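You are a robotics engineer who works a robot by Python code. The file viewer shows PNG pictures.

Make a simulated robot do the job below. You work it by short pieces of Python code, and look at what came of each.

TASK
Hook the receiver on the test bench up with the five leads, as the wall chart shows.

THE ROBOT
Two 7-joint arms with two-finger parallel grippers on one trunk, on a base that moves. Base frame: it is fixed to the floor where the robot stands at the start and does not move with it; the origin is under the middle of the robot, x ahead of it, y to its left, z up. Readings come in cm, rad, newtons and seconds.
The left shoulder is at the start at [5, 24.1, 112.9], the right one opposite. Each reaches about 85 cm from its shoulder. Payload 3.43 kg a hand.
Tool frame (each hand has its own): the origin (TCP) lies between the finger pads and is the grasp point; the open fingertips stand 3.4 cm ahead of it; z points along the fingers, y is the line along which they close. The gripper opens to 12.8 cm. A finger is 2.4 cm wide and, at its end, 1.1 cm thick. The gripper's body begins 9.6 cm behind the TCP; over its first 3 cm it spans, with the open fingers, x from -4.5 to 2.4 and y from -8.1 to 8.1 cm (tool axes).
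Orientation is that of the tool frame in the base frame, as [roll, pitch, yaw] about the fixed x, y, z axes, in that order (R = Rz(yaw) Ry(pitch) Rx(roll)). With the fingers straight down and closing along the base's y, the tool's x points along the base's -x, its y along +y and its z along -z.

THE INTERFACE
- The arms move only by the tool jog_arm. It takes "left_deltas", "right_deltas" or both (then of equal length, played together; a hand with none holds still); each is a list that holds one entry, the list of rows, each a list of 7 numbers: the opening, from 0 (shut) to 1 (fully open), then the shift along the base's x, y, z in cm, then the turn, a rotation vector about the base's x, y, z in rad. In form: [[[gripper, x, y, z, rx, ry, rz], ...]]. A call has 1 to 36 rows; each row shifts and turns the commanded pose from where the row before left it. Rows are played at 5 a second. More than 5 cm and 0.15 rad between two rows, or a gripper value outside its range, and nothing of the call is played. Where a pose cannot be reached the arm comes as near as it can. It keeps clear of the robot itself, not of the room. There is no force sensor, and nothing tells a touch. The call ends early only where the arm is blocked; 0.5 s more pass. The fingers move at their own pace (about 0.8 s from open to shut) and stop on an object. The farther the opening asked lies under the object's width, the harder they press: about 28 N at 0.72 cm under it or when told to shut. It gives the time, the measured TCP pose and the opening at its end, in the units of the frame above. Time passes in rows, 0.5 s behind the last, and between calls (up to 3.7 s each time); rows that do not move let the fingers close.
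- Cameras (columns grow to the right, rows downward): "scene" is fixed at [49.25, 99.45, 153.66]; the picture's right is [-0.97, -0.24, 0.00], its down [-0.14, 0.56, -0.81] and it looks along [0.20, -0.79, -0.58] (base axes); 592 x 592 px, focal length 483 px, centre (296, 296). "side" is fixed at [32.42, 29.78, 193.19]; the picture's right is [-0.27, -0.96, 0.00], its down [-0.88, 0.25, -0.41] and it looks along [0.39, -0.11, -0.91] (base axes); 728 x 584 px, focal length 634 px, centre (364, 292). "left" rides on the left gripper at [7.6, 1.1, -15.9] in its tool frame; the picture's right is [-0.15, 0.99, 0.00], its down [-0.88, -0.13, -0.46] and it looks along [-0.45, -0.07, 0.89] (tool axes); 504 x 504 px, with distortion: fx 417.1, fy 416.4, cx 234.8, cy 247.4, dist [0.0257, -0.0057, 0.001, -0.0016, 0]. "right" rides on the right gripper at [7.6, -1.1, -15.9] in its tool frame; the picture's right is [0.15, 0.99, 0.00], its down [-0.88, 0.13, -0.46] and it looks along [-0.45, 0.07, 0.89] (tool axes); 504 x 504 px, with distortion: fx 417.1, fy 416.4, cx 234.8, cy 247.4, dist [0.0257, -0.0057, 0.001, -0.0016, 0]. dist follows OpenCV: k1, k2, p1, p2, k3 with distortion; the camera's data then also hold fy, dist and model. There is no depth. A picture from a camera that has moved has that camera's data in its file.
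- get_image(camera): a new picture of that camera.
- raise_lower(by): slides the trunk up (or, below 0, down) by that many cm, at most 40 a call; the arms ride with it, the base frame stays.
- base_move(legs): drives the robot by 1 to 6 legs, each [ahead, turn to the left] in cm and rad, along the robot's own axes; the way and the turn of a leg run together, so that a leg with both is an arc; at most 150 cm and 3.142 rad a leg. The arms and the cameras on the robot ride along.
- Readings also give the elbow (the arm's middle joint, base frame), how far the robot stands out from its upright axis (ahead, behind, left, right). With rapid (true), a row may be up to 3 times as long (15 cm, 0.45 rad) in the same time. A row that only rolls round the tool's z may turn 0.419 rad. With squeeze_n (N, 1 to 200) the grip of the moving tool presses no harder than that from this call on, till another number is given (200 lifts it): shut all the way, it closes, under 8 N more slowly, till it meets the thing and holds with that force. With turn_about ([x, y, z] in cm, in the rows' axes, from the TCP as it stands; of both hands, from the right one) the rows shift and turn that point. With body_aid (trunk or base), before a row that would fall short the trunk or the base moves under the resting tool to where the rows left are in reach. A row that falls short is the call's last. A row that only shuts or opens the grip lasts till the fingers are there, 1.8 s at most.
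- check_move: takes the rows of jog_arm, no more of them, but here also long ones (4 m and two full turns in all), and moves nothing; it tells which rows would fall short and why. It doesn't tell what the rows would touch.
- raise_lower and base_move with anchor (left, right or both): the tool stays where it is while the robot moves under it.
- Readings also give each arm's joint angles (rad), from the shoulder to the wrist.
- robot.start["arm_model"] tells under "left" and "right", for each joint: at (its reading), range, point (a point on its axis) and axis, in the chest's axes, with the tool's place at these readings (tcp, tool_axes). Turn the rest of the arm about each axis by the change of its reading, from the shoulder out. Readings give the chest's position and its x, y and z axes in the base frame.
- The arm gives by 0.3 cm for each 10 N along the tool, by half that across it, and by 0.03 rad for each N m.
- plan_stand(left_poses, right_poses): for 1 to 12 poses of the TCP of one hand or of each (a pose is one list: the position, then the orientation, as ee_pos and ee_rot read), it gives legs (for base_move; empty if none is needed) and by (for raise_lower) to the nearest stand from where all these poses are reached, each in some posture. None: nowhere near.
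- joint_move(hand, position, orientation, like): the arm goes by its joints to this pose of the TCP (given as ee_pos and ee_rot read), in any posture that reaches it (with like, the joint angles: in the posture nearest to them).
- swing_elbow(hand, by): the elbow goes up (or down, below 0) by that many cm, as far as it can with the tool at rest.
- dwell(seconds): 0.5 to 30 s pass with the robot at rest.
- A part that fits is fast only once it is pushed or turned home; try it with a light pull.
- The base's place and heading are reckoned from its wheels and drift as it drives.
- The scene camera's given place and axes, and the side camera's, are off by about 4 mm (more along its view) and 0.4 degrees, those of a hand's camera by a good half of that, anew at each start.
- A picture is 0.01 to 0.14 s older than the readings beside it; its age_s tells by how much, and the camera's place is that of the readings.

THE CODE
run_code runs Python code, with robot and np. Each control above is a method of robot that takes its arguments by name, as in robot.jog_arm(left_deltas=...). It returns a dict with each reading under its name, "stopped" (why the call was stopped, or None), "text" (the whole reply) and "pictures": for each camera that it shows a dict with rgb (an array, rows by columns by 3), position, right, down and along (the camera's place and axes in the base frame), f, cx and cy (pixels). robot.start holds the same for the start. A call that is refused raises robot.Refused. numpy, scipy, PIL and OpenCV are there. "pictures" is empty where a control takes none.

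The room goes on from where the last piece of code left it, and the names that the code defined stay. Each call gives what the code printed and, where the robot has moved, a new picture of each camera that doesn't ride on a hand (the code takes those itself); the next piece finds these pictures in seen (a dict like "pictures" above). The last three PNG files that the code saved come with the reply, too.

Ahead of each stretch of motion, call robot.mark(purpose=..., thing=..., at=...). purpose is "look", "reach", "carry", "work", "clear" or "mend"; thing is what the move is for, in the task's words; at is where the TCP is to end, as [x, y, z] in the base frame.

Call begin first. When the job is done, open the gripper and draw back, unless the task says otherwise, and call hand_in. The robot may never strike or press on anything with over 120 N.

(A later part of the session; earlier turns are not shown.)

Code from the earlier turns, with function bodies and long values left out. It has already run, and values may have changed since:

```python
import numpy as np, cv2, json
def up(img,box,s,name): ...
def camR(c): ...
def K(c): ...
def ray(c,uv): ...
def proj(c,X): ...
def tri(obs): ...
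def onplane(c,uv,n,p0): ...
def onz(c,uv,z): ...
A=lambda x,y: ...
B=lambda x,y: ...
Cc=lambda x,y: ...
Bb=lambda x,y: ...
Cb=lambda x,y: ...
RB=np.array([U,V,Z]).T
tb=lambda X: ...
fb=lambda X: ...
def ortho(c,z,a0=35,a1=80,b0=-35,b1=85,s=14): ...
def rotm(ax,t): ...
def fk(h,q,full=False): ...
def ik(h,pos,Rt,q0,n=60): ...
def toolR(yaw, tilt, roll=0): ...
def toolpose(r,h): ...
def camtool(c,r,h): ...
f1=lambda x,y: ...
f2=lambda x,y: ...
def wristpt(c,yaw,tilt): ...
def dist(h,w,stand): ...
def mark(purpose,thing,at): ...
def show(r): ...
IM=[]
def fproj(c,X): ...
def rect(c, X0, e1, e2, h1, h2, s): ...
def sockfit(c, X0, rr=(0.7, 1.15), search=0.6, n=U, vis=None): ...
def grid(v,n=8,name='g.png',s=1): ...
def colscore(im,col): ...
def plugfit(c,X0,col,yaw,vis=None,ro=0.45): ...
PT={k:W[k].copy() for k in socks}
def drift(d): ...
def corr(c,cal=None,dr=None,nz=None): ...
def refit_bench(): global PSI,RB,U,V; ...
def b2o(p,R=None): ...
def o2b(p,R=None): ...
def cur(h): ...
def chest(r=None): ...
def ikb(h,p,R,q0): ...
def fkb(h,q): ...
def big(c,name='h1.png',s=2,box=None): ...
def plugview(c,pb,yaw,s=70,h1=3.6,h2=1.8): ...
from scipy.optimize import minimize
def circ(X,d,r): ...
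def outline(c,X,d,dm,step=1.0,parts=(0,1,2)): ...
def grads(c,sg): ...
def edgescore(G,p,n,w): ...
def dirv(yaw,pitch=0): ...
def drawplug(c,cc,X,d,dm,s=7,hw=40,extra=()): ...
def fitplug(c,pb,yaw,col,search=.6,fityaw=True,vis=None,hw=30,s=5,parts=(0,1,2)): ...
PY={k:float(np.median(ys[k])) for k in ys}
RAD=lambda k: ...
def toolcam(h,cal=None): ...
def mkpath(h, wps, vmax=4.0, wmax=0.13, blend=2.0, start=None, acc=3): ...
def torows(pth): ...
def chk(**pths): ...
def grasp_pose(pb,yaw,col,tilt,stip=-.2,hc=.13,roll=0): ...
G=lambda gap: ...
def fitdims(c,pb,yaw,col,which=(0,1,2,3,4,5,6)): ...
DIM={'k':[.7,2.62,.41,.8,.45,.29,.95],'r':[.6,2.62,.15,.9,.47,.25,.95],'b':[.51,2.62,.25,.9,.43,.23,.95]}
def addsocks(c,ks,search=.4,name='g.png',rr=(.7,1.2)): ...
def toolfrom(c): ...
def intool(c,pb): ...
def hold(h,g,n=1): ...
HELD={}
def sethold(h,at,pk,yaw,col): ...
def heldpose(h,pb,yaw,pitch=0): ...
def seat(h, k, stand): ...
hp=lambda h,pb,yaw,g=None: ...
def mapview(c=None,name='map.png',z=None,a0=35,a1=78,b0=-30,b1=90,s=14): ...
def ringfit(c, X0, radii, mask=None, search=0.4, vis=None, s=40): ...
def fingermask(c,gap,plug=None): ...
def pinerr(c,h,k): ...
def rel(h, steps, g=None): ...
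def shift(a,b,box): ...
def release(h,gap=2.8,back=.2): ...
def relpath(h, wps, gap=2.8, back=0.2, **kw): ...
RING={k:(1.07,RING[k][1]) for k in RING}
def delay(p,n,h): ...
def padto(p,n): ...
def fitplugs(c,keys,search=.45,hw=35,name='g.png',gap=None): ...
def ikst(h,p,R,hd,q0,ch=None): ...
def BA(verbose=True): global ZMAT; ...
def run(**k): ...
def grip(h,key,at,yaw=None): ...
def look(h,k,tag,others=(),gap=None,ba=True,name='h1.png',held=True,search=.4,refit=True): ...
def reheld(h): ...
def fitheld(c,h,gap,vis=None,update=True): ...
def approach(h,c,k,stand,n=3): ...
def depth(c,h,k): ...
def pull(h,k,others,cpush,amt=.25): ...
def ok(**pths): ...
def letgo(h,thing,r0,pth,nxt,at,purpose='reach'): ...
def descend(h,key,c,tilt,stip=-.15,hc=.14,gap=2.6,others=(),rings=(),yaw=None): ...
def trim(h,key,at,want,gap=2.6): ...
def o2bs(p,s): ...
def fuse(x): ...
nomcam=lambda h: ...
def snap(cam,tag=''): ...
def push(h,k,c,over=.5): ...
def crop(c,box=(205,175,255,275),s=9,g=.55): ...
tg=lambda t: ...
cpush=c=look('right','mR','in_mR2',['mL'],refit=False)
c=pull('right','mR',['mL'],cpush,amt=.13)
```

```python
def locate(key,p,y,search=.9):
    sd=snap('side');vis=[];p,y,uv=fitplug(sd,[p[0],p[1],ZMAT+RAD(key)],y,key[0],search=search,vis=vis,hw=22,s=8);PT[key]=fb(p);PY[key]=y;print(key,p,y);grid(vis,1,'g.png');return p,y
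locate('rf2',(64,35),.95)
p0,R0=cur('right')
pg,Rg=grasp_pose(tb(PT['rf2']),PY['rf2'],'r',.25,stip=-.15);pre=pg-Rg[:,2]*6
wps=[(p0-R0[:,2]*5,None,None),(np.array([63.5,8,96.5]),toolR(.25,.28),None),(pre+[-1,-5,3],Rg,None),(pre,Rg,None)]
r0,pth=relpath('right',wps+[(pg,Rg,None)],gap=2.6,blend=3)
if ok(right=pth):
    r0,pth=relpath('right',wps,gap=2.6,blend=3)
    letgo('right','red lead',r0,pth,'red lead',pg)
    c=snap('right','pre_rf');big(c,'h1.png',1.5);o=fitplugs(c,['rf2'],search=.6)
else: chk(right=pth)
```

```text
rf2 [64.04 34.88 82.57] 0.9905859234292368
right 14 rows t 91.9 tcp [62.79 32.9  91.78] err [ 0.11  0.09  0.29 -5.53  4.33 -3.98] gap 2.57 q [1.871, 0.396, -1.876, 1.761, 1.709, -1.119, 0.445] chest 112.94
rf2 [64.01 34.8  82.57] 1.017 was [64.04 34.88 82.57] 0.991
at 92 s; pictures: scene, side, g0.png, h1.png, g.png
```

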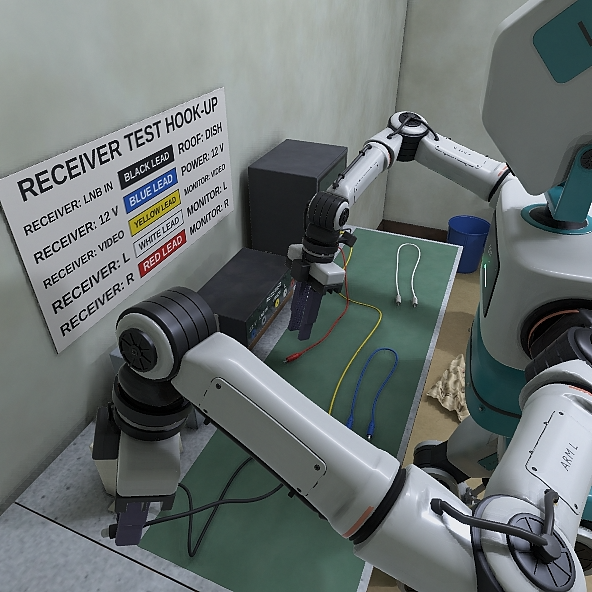

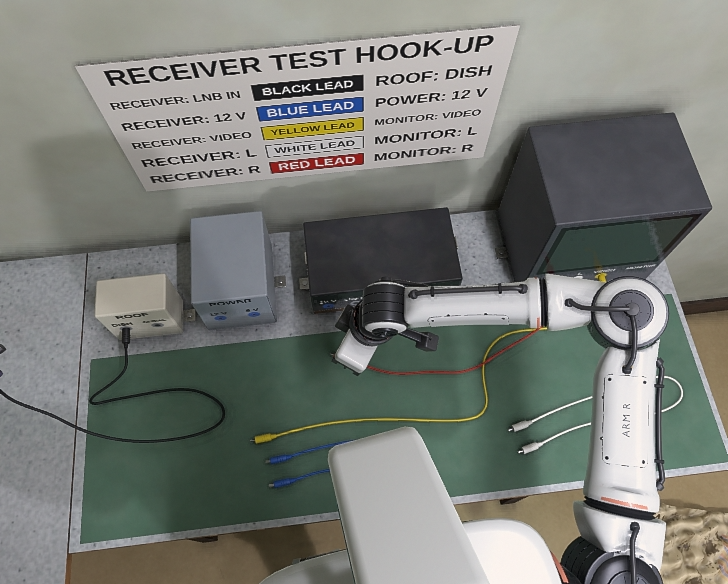

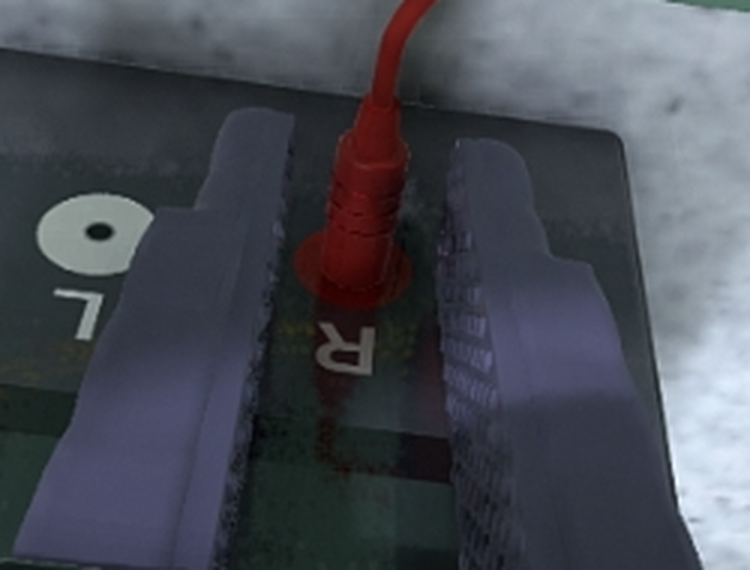

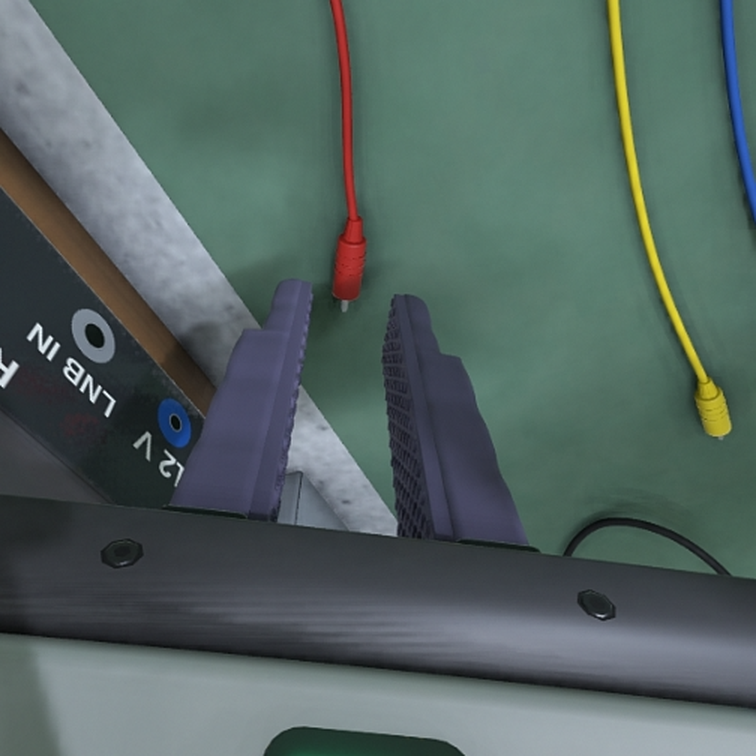

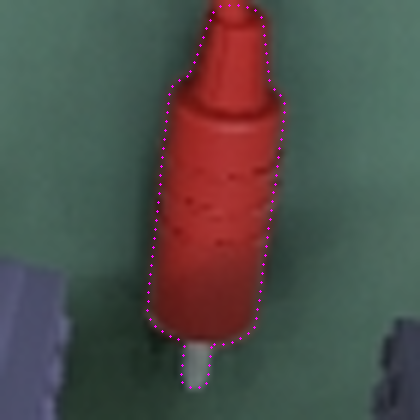

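```python
def fitpitch(cs,pb,yaw,col):
    ccs=[corr(c,nz=c.get('nz')) for c in cs];out=[]
    for pit in(-.15,-.1,-.05,0,.05,.1,.15,.2):
        sc=0
        for c,cc in zip(cs,ccs):
            f=lambda x:-edgescore(grads(c,.7),*outline(cc,fb(np.array(pb)+[x[0],x[1],0]),RB@dirv(yaw+x[2]*.3,pit),DIM[col]))
            sc+=-minimize(f,np.zeros(3),method='Nelder-Mead',options={'initial_simplex':np.vstack([np.zeros(3),np.eye(3)*.06]),'xatol':.004,'fatol':1e-3}).fun
        out.append((pit,round(sc,3)))
    print(out)
fitpitch([c],o['rf2'][0],o['rf2'][1],'r');fitpitch([tg('pre_rn')],tb(PT['rn2']),PY['rn2'],'r');fitpitch([tg('pre_y1')],tb(PT['y1']),PY['y1'],'y')
sc_=snap('scene');big(sc_,'g.png',14,(270,330,330,375))
v=[]
for x,k in((c,'rf2'),(tg('pre_rn'),'rn2')):
    u=np.round(fproj(corr(x),PT[k])).astype(int);v.append(crop(x,(u[0]-25,u[1]-55,u[0]+25,u[1]+40),9,.8))
grid(v,2,'g0.png')
```

```text
[(-0.15, np.float64(5.142)), (-0.1, np.float64(5.206)), (-0.05, np.float64(5.261)), (0, np.float64(5.313)), (0.05, np.float64(5.297)), (0.1, np.float64(5.216)), (0.15, np.float64(5.114)), (0.2, np.float64(5.056))]
[(-0.15, np.float64(5.308)), (-0.1, np.float64(5.353)), (-0.05, np.float64(5.353)), (0, np.float64(5.377)), (0.05, np.float64(5.308)), (0.1, np.float64(5.172)), (0.15, np.float64(5.092)), (0.2, np.float64(5.018))]
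[(-0.15, np.float64(7.092)), (-0.1, np.float64(7.263)), (-0.05, np.float64(7.324)), (0, np.float64(7.386)), (0.05, np.float64(7.303)), (0.1, np.float64(7.088)), (0.15, np.float64(6.911)), (0.2, np.float64(6.775))]
at 92 s; pictures: g.png, g0.png
```

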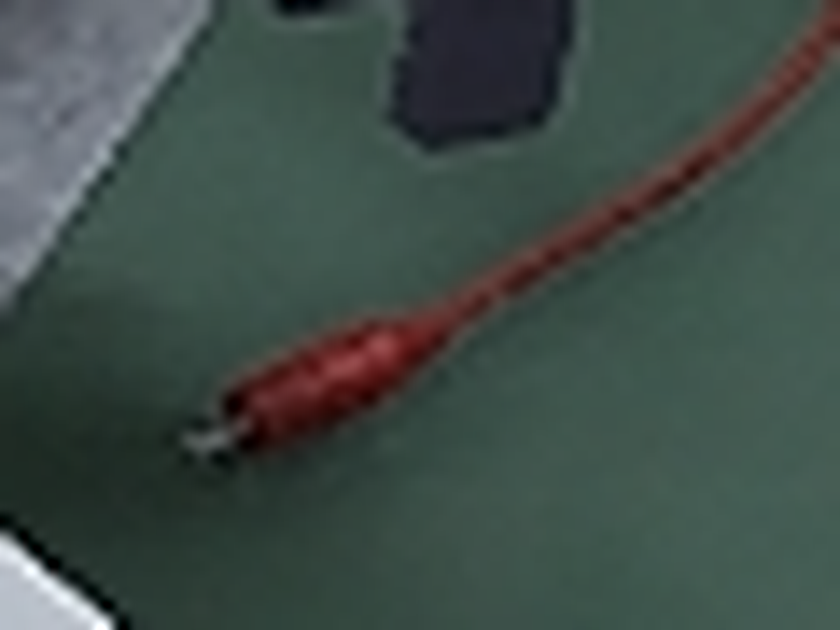

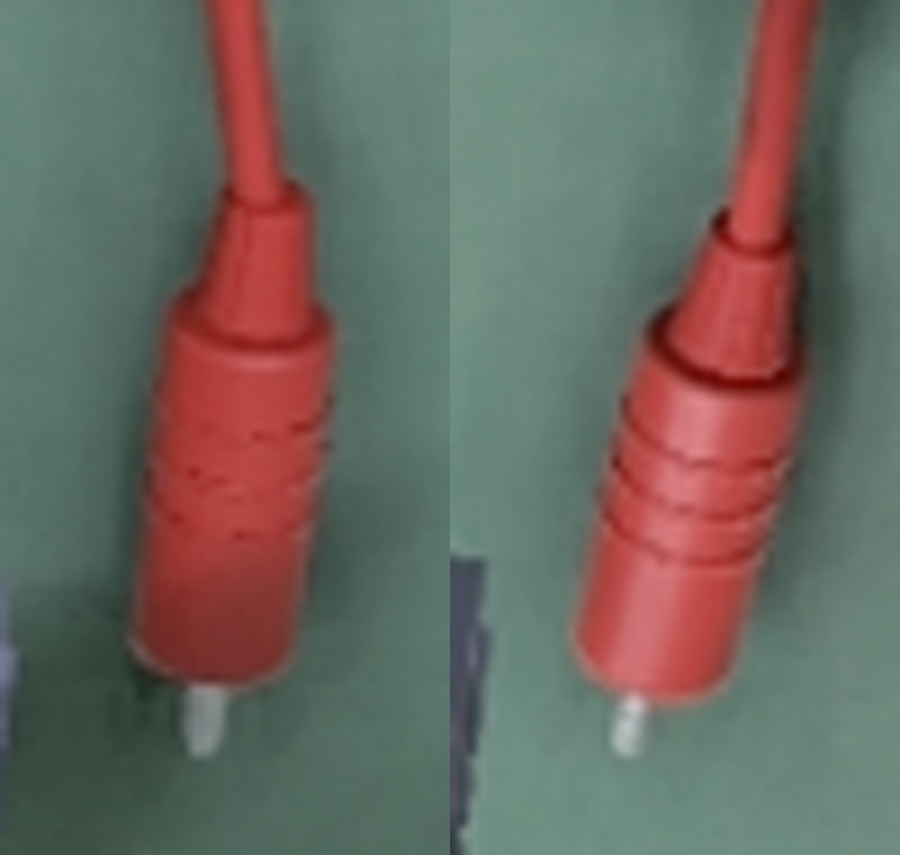

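```python
def prep(c,key,o,rings=(),gap=2.6):
    c['obs'][key]=o[key][2];PY[key]=o[key][1];m=fingermask(c,gap)
    for j in rings:
        c['obs'][j],x=ringfit(c,PT[j],RING[j],m);print(j,x)
    BA(1)
prep(c,'rf2',o,['rlnb','r12'])
at=descend('right','rf2',c,.25,hc=.16)
```

```text
rlnb [-0.03 -0.03]
r12 [-0.02 -0.05]
right pre_rf 3 worst r12 0.2 nz [ 0.01  0.02  0.02  0.13 -0.17  0.03]
cal [ 0.17  0.08 -0.69] [ 0.23 -0.14 -0.4 ] drift [-0.4   0.41  6.25] ZMAT 81.96 zsock 87.44
right 6 rows t 93.5 tcp [63.65 34.   85.67] err [ 0.14 -0.01 -0.04 -2.67 -2.44  6.93] gap 2.57 q [1.766, 0.342, -1.944, 1.7, 1.611, -1.018, 0.422] chest 112.77
rf2 [64.1  34.97 82.56] 1.016 was [64.03 34.85 82.56] 1.017
right at_rf2 1 worst rf2 0.4 nz [-0.04 -0.04 -0.05 -0.1   0.1   0.  ]
cal [ 0.17  0.08 -0.7 ] [ 0.23 -0.15 -0.4 ] drift [-0.4   0.4   6.45] ZMAT 81.97 zsock 87.44
in tool [-0.26  0.11  3.25] wanted [-0.18 -0.    3.29]
at 93 s; pictures: scene, side, g.png, h1.png
```

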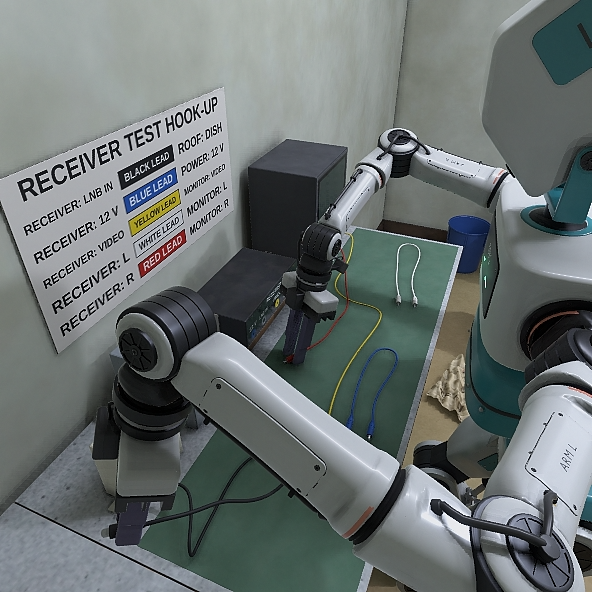

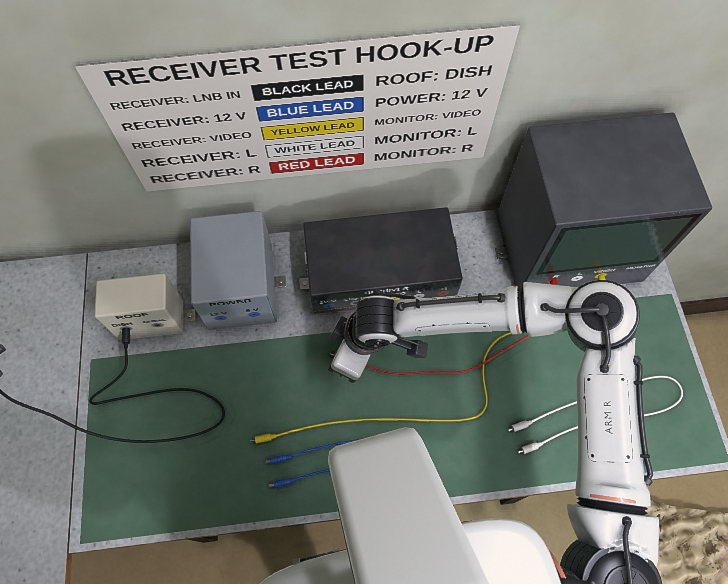

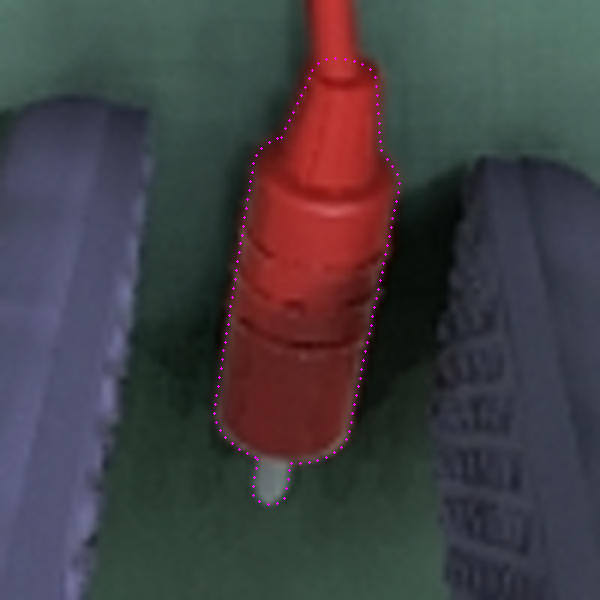

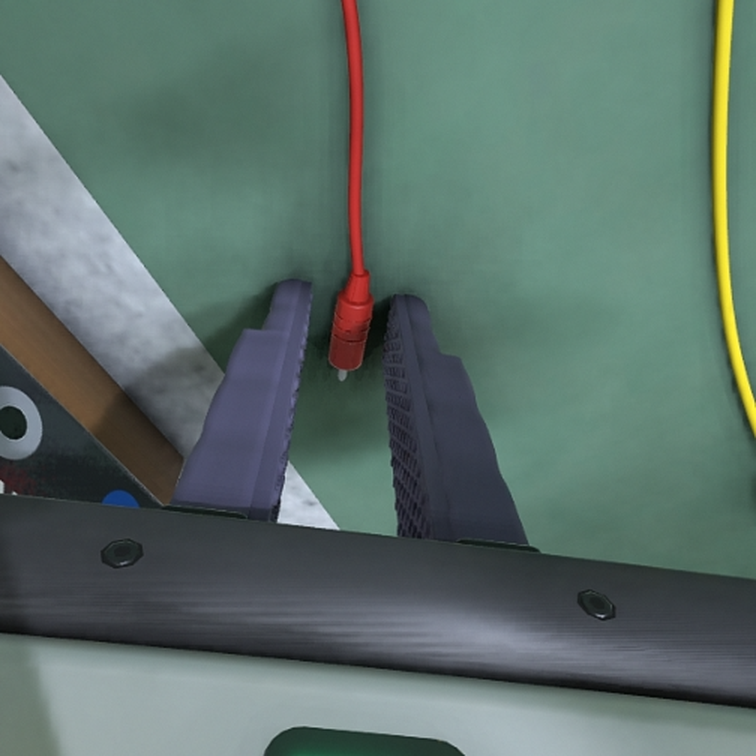

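```python
at['obs']['rlnb'],x=ringfit(at,PT['rlnb'],RING['rlnb'],fingermask(at,2.6));print(x);BA(1)
grip('right','rf2',at)
pth=mkpath('right',[hp('right',[63.7,34,86.5],1.0),hp('right',[63.5,26,93],.55),hp('right',[65,16.5,90.5],.08),hp('right',seat('right','rR',1.2),0)],vmax=2.8,blend=2.5)
pth=padto(pth,len(pth[1])+1)
if ok(right=pth):
    mark('carry','red lead',b2o(pth[1][-1][0]))
    run(right=pth)
    mapview(snap('side'),b0=-30,b1=95,a0=35,s=13)
    c=look('right','rR','pre_rR',['rR','rL','rvid'])
else: chk(right=pth)
```

```text
[ 0.01 -0.01]
right at_rf2 2 worst rf2 0.4 nz [-0.05 -0.05 -0.04 -0.07  0.11 -0.05]
cal [ 0.17  0.08 -0.7 ] [ 0.23 -0.15 -0.4 ] drift [-0.39  0.4   6.45] ZMAT 81.97 zsock 87.44
right 1 rows t 94.2 tcp [63.68 33.99 85.66] err None gap 1.05 q [1.766, 0.342, -1.944, 1.7, 1.611, -1.018, 0.422] chest 112.77
held [-0.26  0.    3.26] [-0.97  0.    0.25] tilt 0.249
held shift [-0.02  0.02 -0.01] pc [-0.24  0.02  3.25] d [-0.97 -0.01  0.25]
right 14 rows t 97.3 tcp [67.72 14.74 90.54] err [-0.26 -0.28  0.    4.46 -4.01 -3.29] gap 1.05 q [1.974, 0.752, -2.065, 1.888, 1.548, -1.185, 1.21] chest 112.86
held shift [-0.04 -0.03 -0.  ] pc [-0.2  -0.02  3.24] d [-0.97 -0.01  0.25]
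rR ring off [-0.04  0.05] [225.95 271.79]
rL ring off [-0.    0.05] [304.15 281.75]
rvid ring off [-0.04  0.06] [380.03 291.43]
right pre_rR 3 worst rL 1.3 nz [-0.01  0.02 -0.03 -0.12  0.13  0.27]
cal [ 0.17  0.08 -0.7 ] [ 0.23 -0.15 -0.39] drift [-0.4   0.4   6.52] ZMAT 81.97 zsock 87.45
pin tip minus socket [-1.53 -0.22 -0.02] axis yaw,pitch [-0.  0.]
at 97 s; pictures: scene, side, map.png, g.png, h1.png
```

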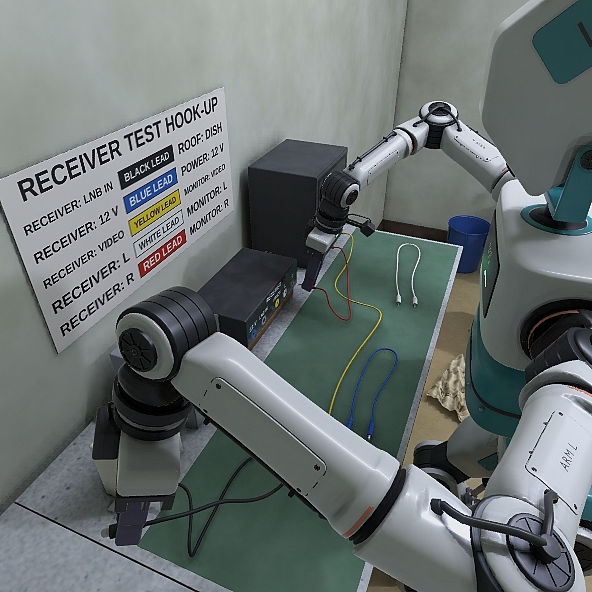

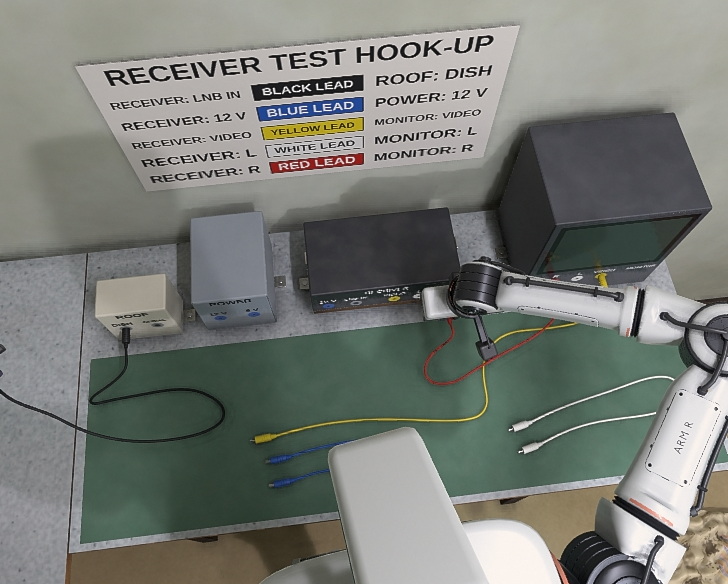

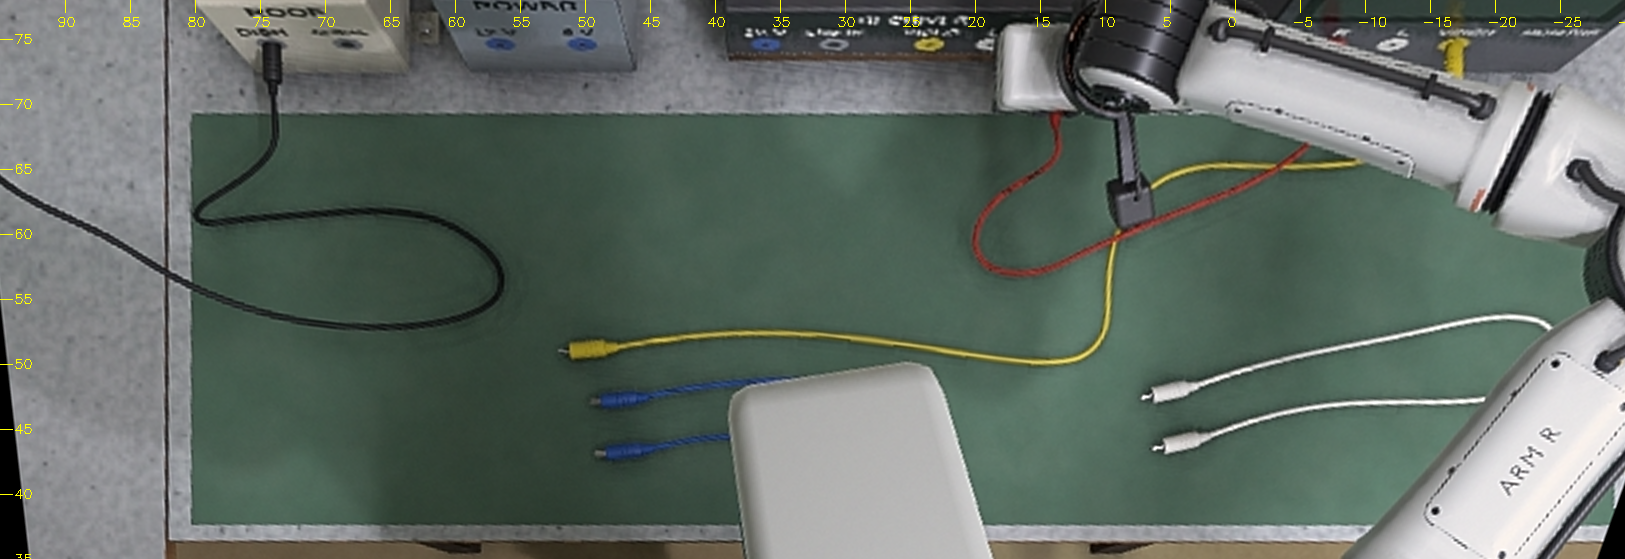

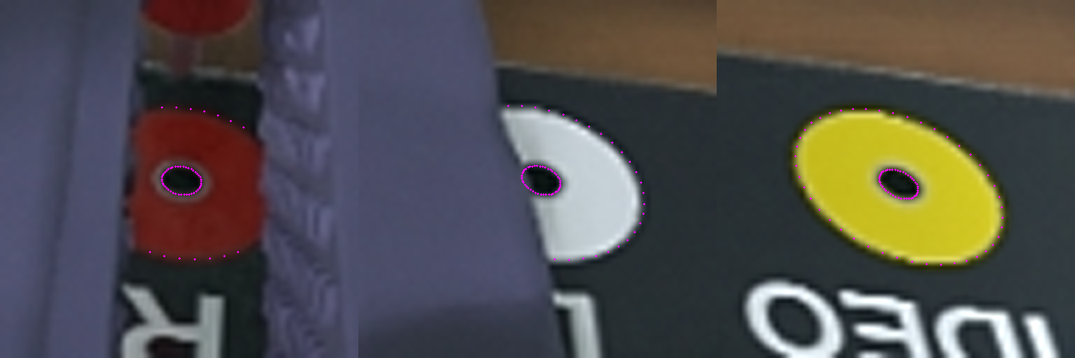

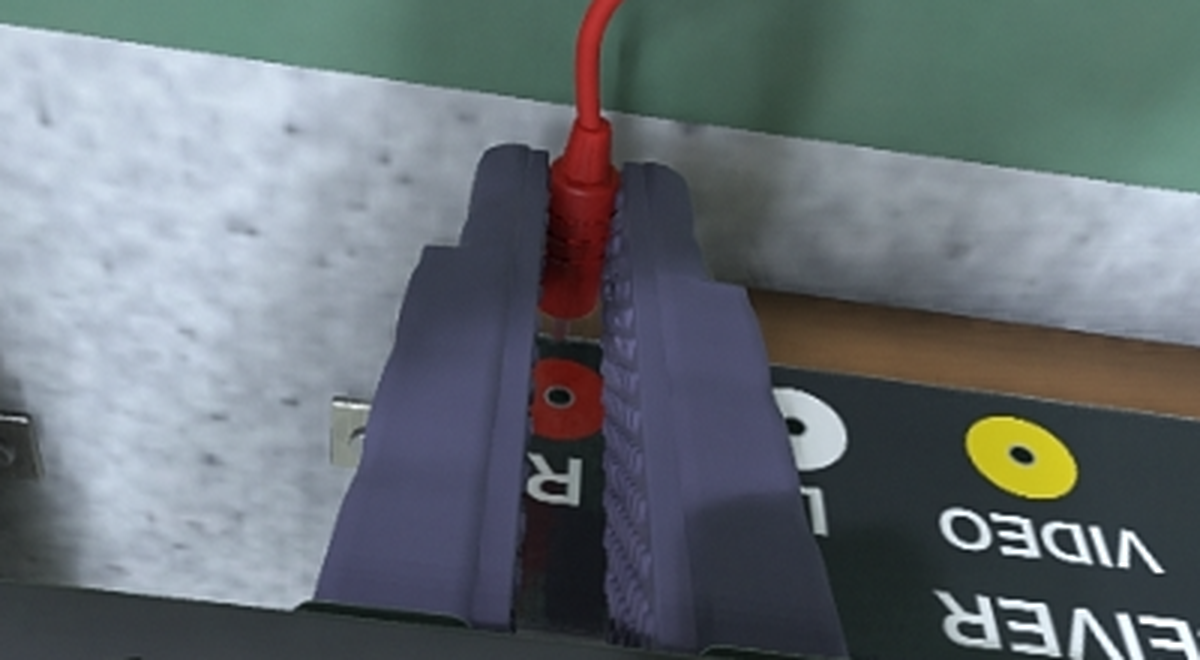

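```python
def square(h):
    Hh=HELD[h];Hh['d'][1]=0;Hh['d']/=np.linalg.norm(Hh['d']);Hh['pc'][1]=-.005 if h=='right' else .02;Hh['uv']=fproj(toolcam(h),Hh['pc'])
square('right');c['pe']=pinerr(c,'right','rR')
mark('work','red lead',b2o(heldpose('right',seat('right','rR',-.9),0)[0]))
push('right','rR',c,over=.7)
cpush=c=look('right','rR','in_rR',['rL','rvid'],refit=False);print('depth',depth(c,'right','rR'))
grid([crop(tg(t)) for t in('in_mR2','in_rR')],2,'g.png',.7)
```

```text
pin tip minus socket [-1.53 -0.23 -0.02] axis yaw,pitch [0. 0.]
right 11 rows t 99.7 tcp [70.17 15.1  90.59] err None gap 1.05 q [1.946, 0.693, -2.058, 1.749, 1.606, -1.185, 1.115] chest 112.84
rL ring off [0.06 0.02] [311.2  249.49]
rvid ring off [0.06 0.02] [392.87 260.51]
right in_rR 2 worst rvid 0.2 nz [-0.01 -0.04 -0.02 -0.15  0.05 -0.1 ]
cal [ 0.17  0.08 -0.7 ] [ 0.23 -0.16 -0.39] drift [-0.4   0.39  6.5 ] ZMAT 81.97 zsock 87.44
pin tip minus socket [ 0.91 -0.01  0.02] axis yaw,pitch [ 0.   -0.02]
depth 0.9556525124426543
at 100 s; pictures: scene, side, h1.png, g.png
```

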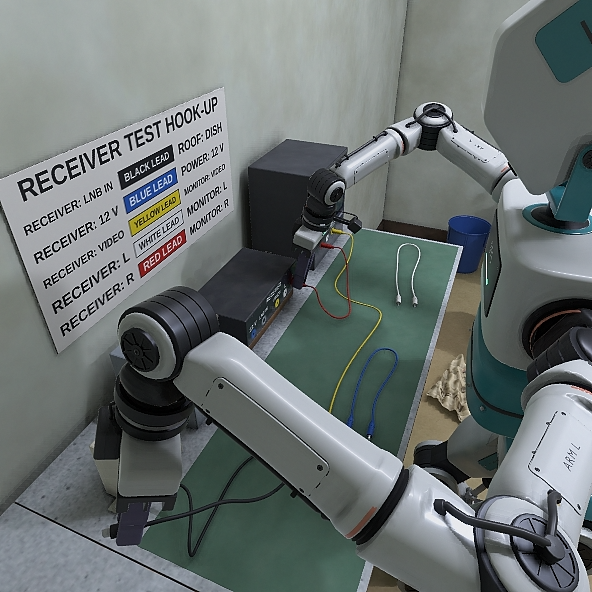

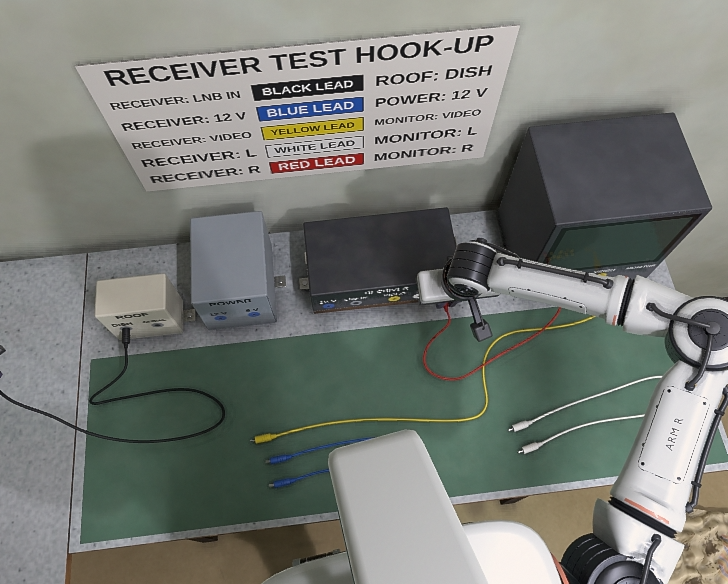

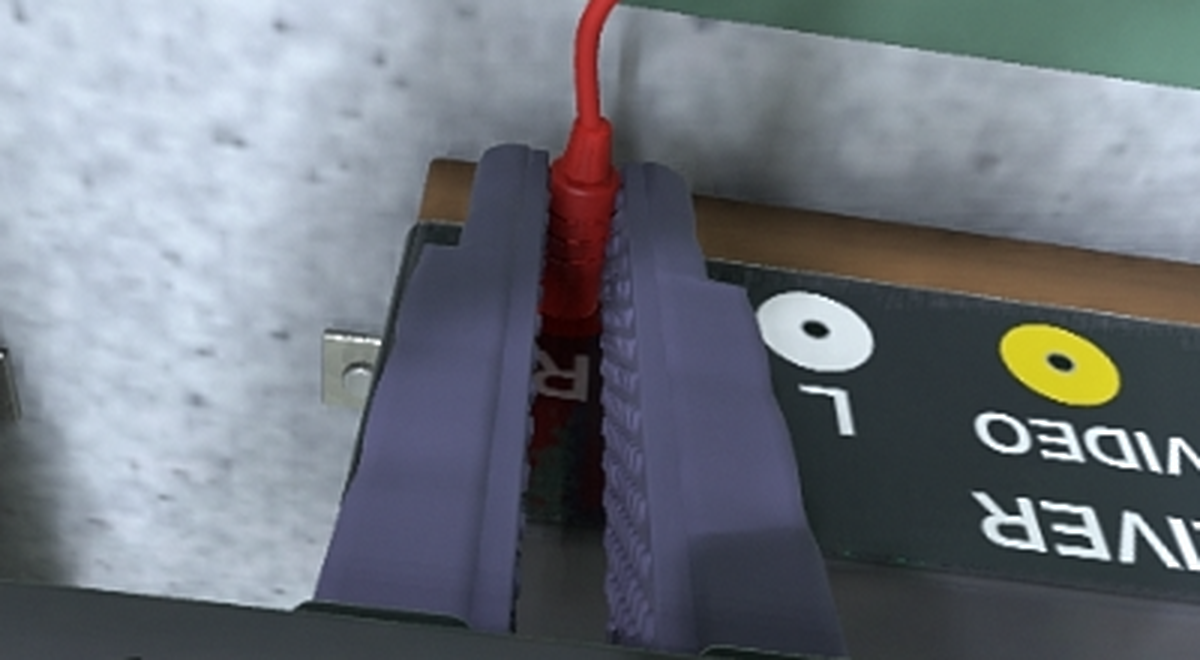

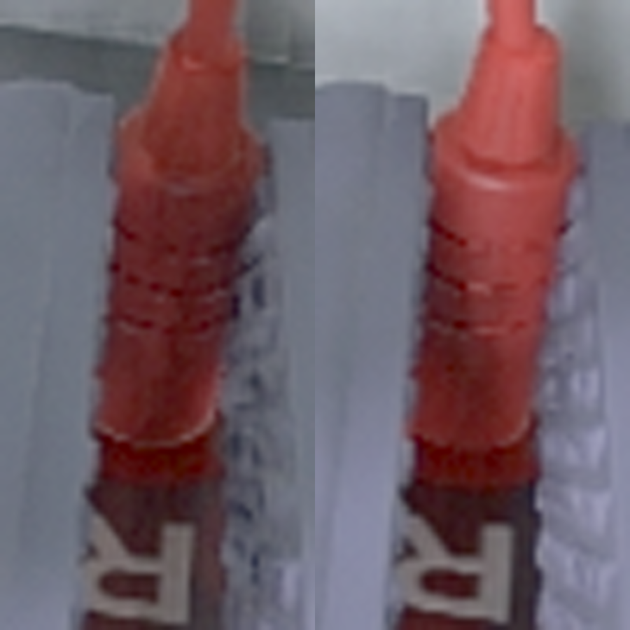

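```python
c=pull('right','rR',['rL','rvid'],cpush,amt=.18)
print(np.round([np.arcsin(toolfrom(tg(t))[1][0,2]) for t in('pre_rR','in_rR','pull_rR')],4))
print(tb(PT['y2']));locate('y2b',tb(PT['y2']),PY['y2'])
```

```text
depth pressed 0.96 of 0.9 back 0.82
right 3 rows t 100.4 tcp [70.11 15.08 90.54] err None gap 1.05 q [1.951, 0.705, -2.061, 1.778, 1.58, -1.176, 1.141] chest 112.94
held shift [-0.03  0.05  0.05] pc [-0.21  0.04  3.25] d [-0.97  0.02  0.25]
rL ring off [0.03 0.03] [311.19 249.46]
rvid ring off [0.03 0.02] [392.83 260.36]
right pull_rR 2 worst rL 0.3 nz [-0.01 -0.02 -0.02  0.    0.04 -0.13]
cal [ 0.17  0.08 -0.7 ] [ 0.23 -0.16 -0.38] drift [-0.4   0.39  6.48] ZMAT 81.97 zsock 87.44
pin tip minus socket [ 0.92 -0.01  0.03] axis yaw,pitch [0.01 0.  ]
depth pulled 0.95 px [array([-0.01, -0.04]), array([-0.04, -0.15])]
[0.25 0.23 0.25]
[51.09 49.78 82.56]
y2b [51.11 49.79 82.57] 1.6436754665039115
at 100 s; pictures: scene, side, h1.png, g.png
```

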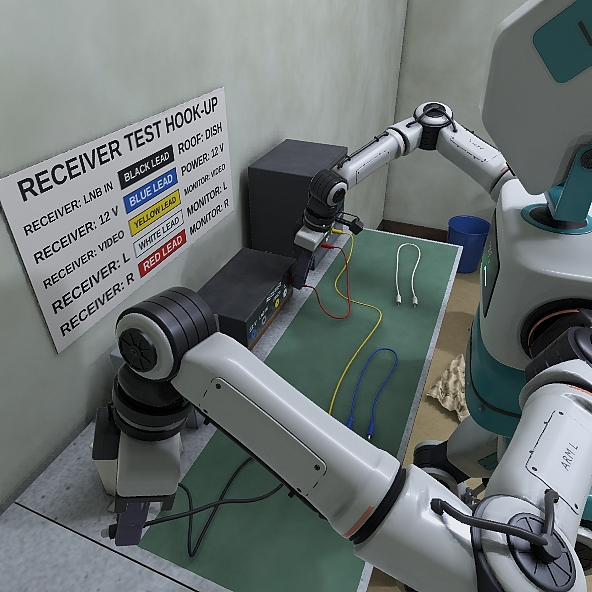

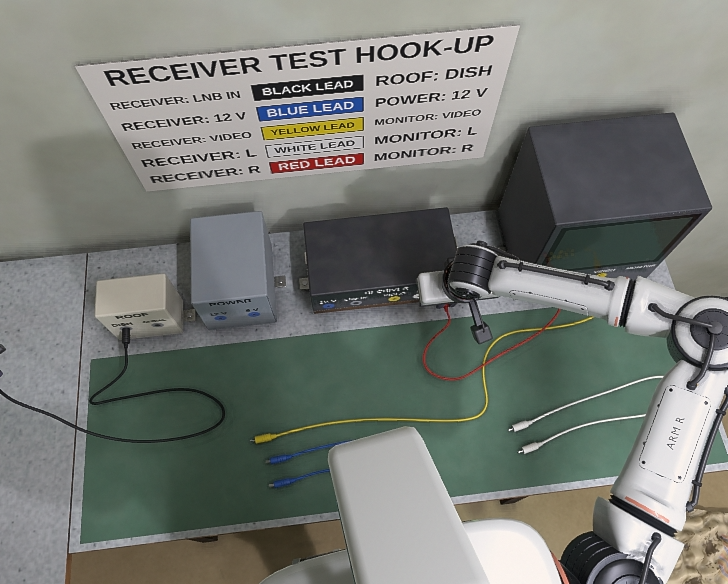

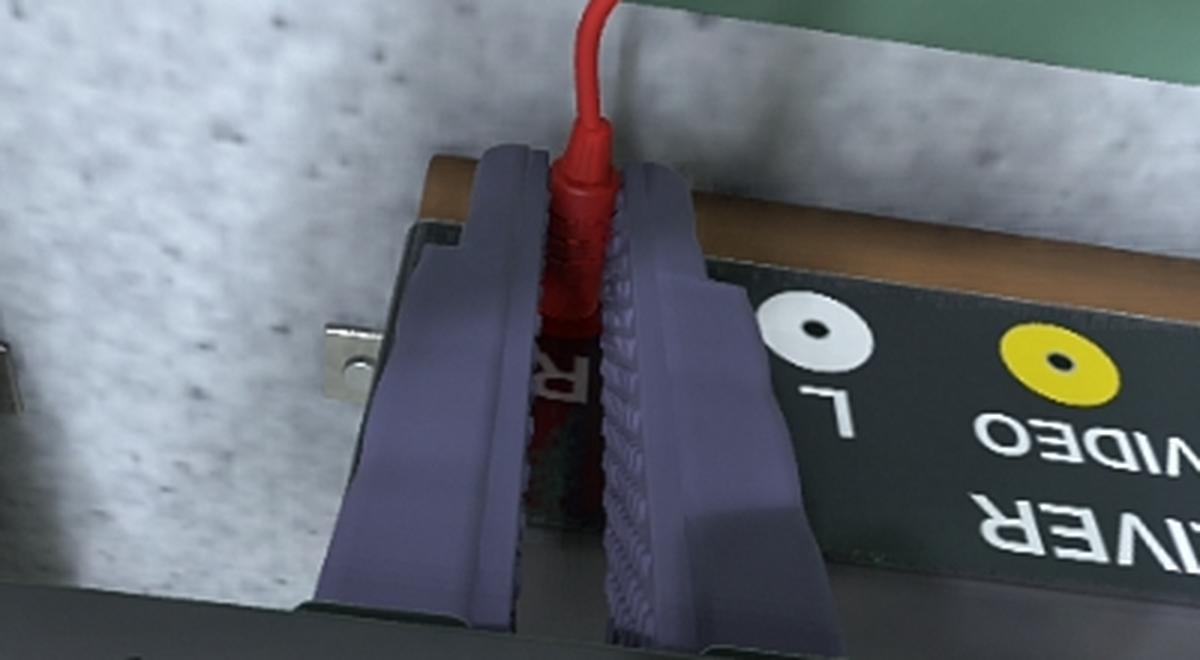

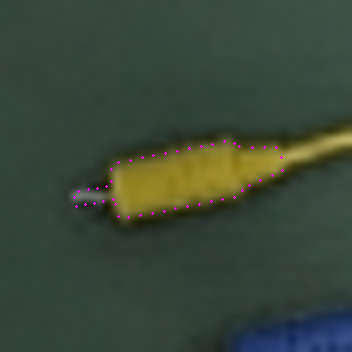

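```python
p0,R0=cur('right');key='y2'
pg,Rg=grasp_pose(tb(PT[key]),PY[key],'y',.25,stip=-.15);pre=pg-Rg[:,2]*6
wps=[(p0-R0[:,2]*5,None,None),(np.array([61,27,97.]),toolR(.65,.25),None),(pre+[1,-5,3],toolR(1.5,.25),None),(pre,Rg,None)]
r0,pth=relpath('right',wps+[(pg,Rg,None)],gap=2.6,blend=3)
if ok(right=pth):
    r0,pth=relpath('right',wps,gap=2.6,blend=3)
    letgo('right','red lead',r0,pth,'yellow lead',pg)
    c=snap('right','pre_y2');big(c,'h1.png',1.5);o=fitplugs(c,['y2','b1','b2'],search=.45)
else: chk(right=pth)
```

```text
right 17 rows t 105.3 tcp [51.54 47.16 91.44] err [ 0.26 -0.15 -0.05 -1.57  8.24 -5.36] gap 2.59 q [1.792, 0.0, -1.745, 1.623, 1.784, -1.141, 0.047] chest 112.78
y2 [51.06 49.77 82.56] 1.644 was [51.09 49.78 82.56] 1.643
b1 [47.23 47.34 82.5 ] 1.658 was [47.28 47.33 82.5 ] 1.658
b2 [43.25 46.95 82.49] 1.664 was [43.3  46.95 82.49] 1.659
at 105 s; pictures: scene, side, g0.png, h1.png, g.png
```

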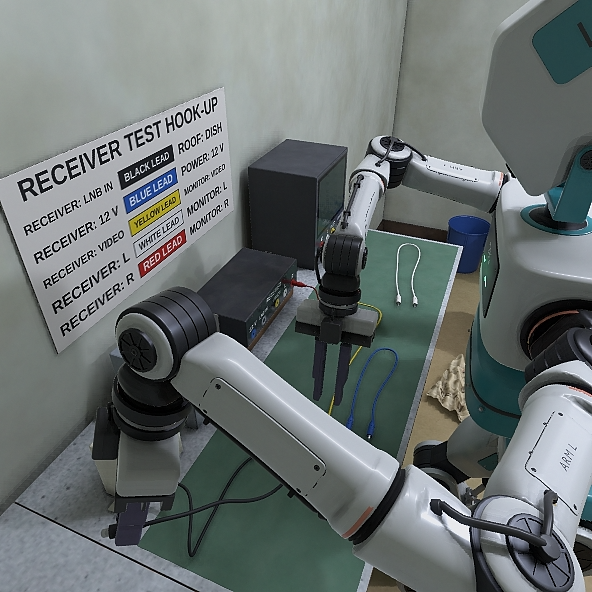

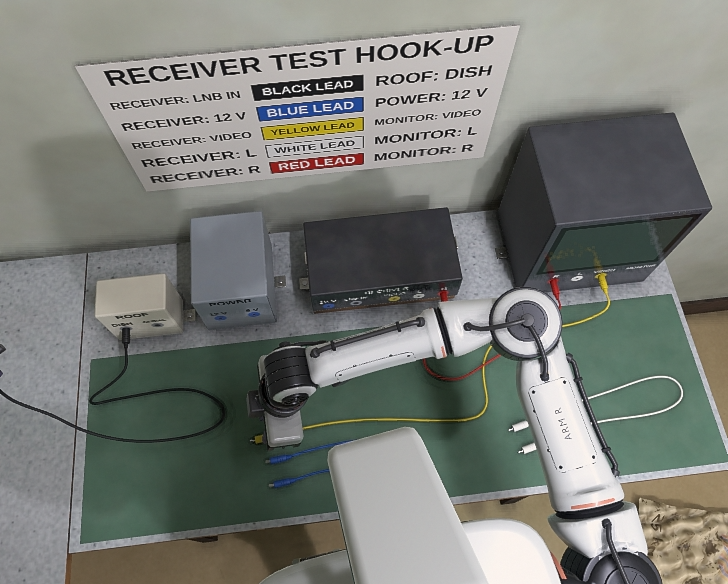

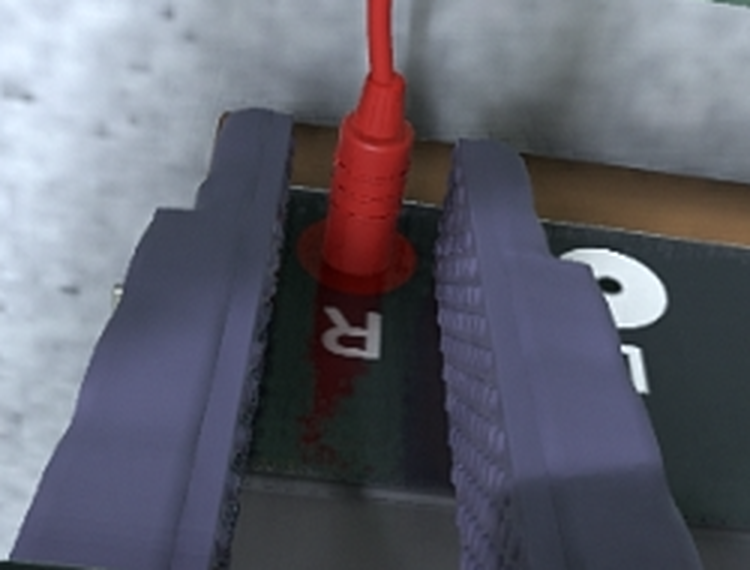

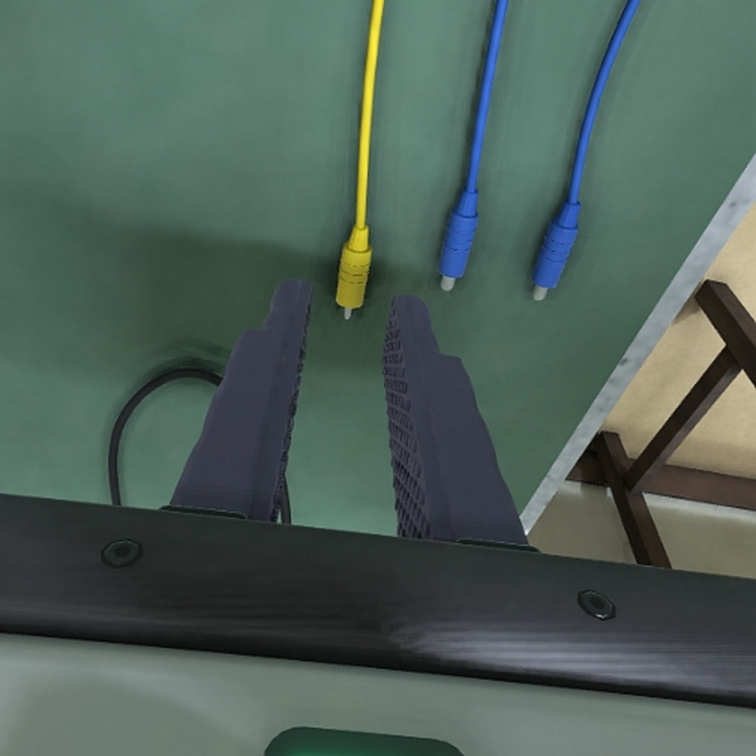

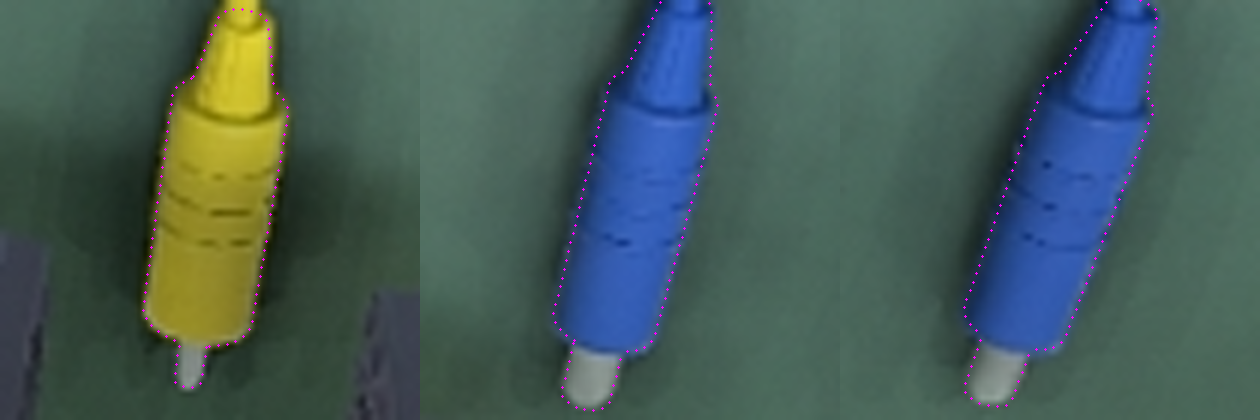

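```python
for k in('b1','b2'): c['obs'][k]=o[k][2]
prep(c,'y2',o)
at=descend('right','y2',c,.25,hc=.16,others=['b2'])
```

```text
right pre_y2 3 worst b1 0.6 nz [ 0.03 -0.   -0.01 -0.   -0.15 -0.05]
cal [ 0.17  0.08 -0.7 ] [ 0.23 -0.16 -0.38] drift [-0.4   0.39  6.35] ZMAT 81.97 zsock 87.44
right 6 rows t 106.9 tcp [51.04 48.79 85.82] err [-0.13  0.01  0.12  4.1  -1.25 -2.75] gap 2.59 q [1.709, -0.068, -1.836, 1.578, 1.693, -1.047, 0.073] chest 112.75
y2 [51.08 49.83 82.56] 1.644 was [51.1  49.78 82.56] 1.644
b2 [43.29 47.   82.49] 1.665 was [43.29 46.95 82.49] 1.659
right at_y2 2 worst y2 0.3 nz [ 0.   -0.04 -0.01 -0.09  0.09 -0.04]
cal [ 0.17  0.08 -0.7 ] [ 0.23 -0.16 -0.39] drift [-0.39  0.38  6.44] ZMAT 81.97 zsock 87.45
in tool [-0.14 -0.05  3.34] wanted [-0.18 -0.    3.29]
at 107 s; pictures: scene, side, g.png, h1.png
```

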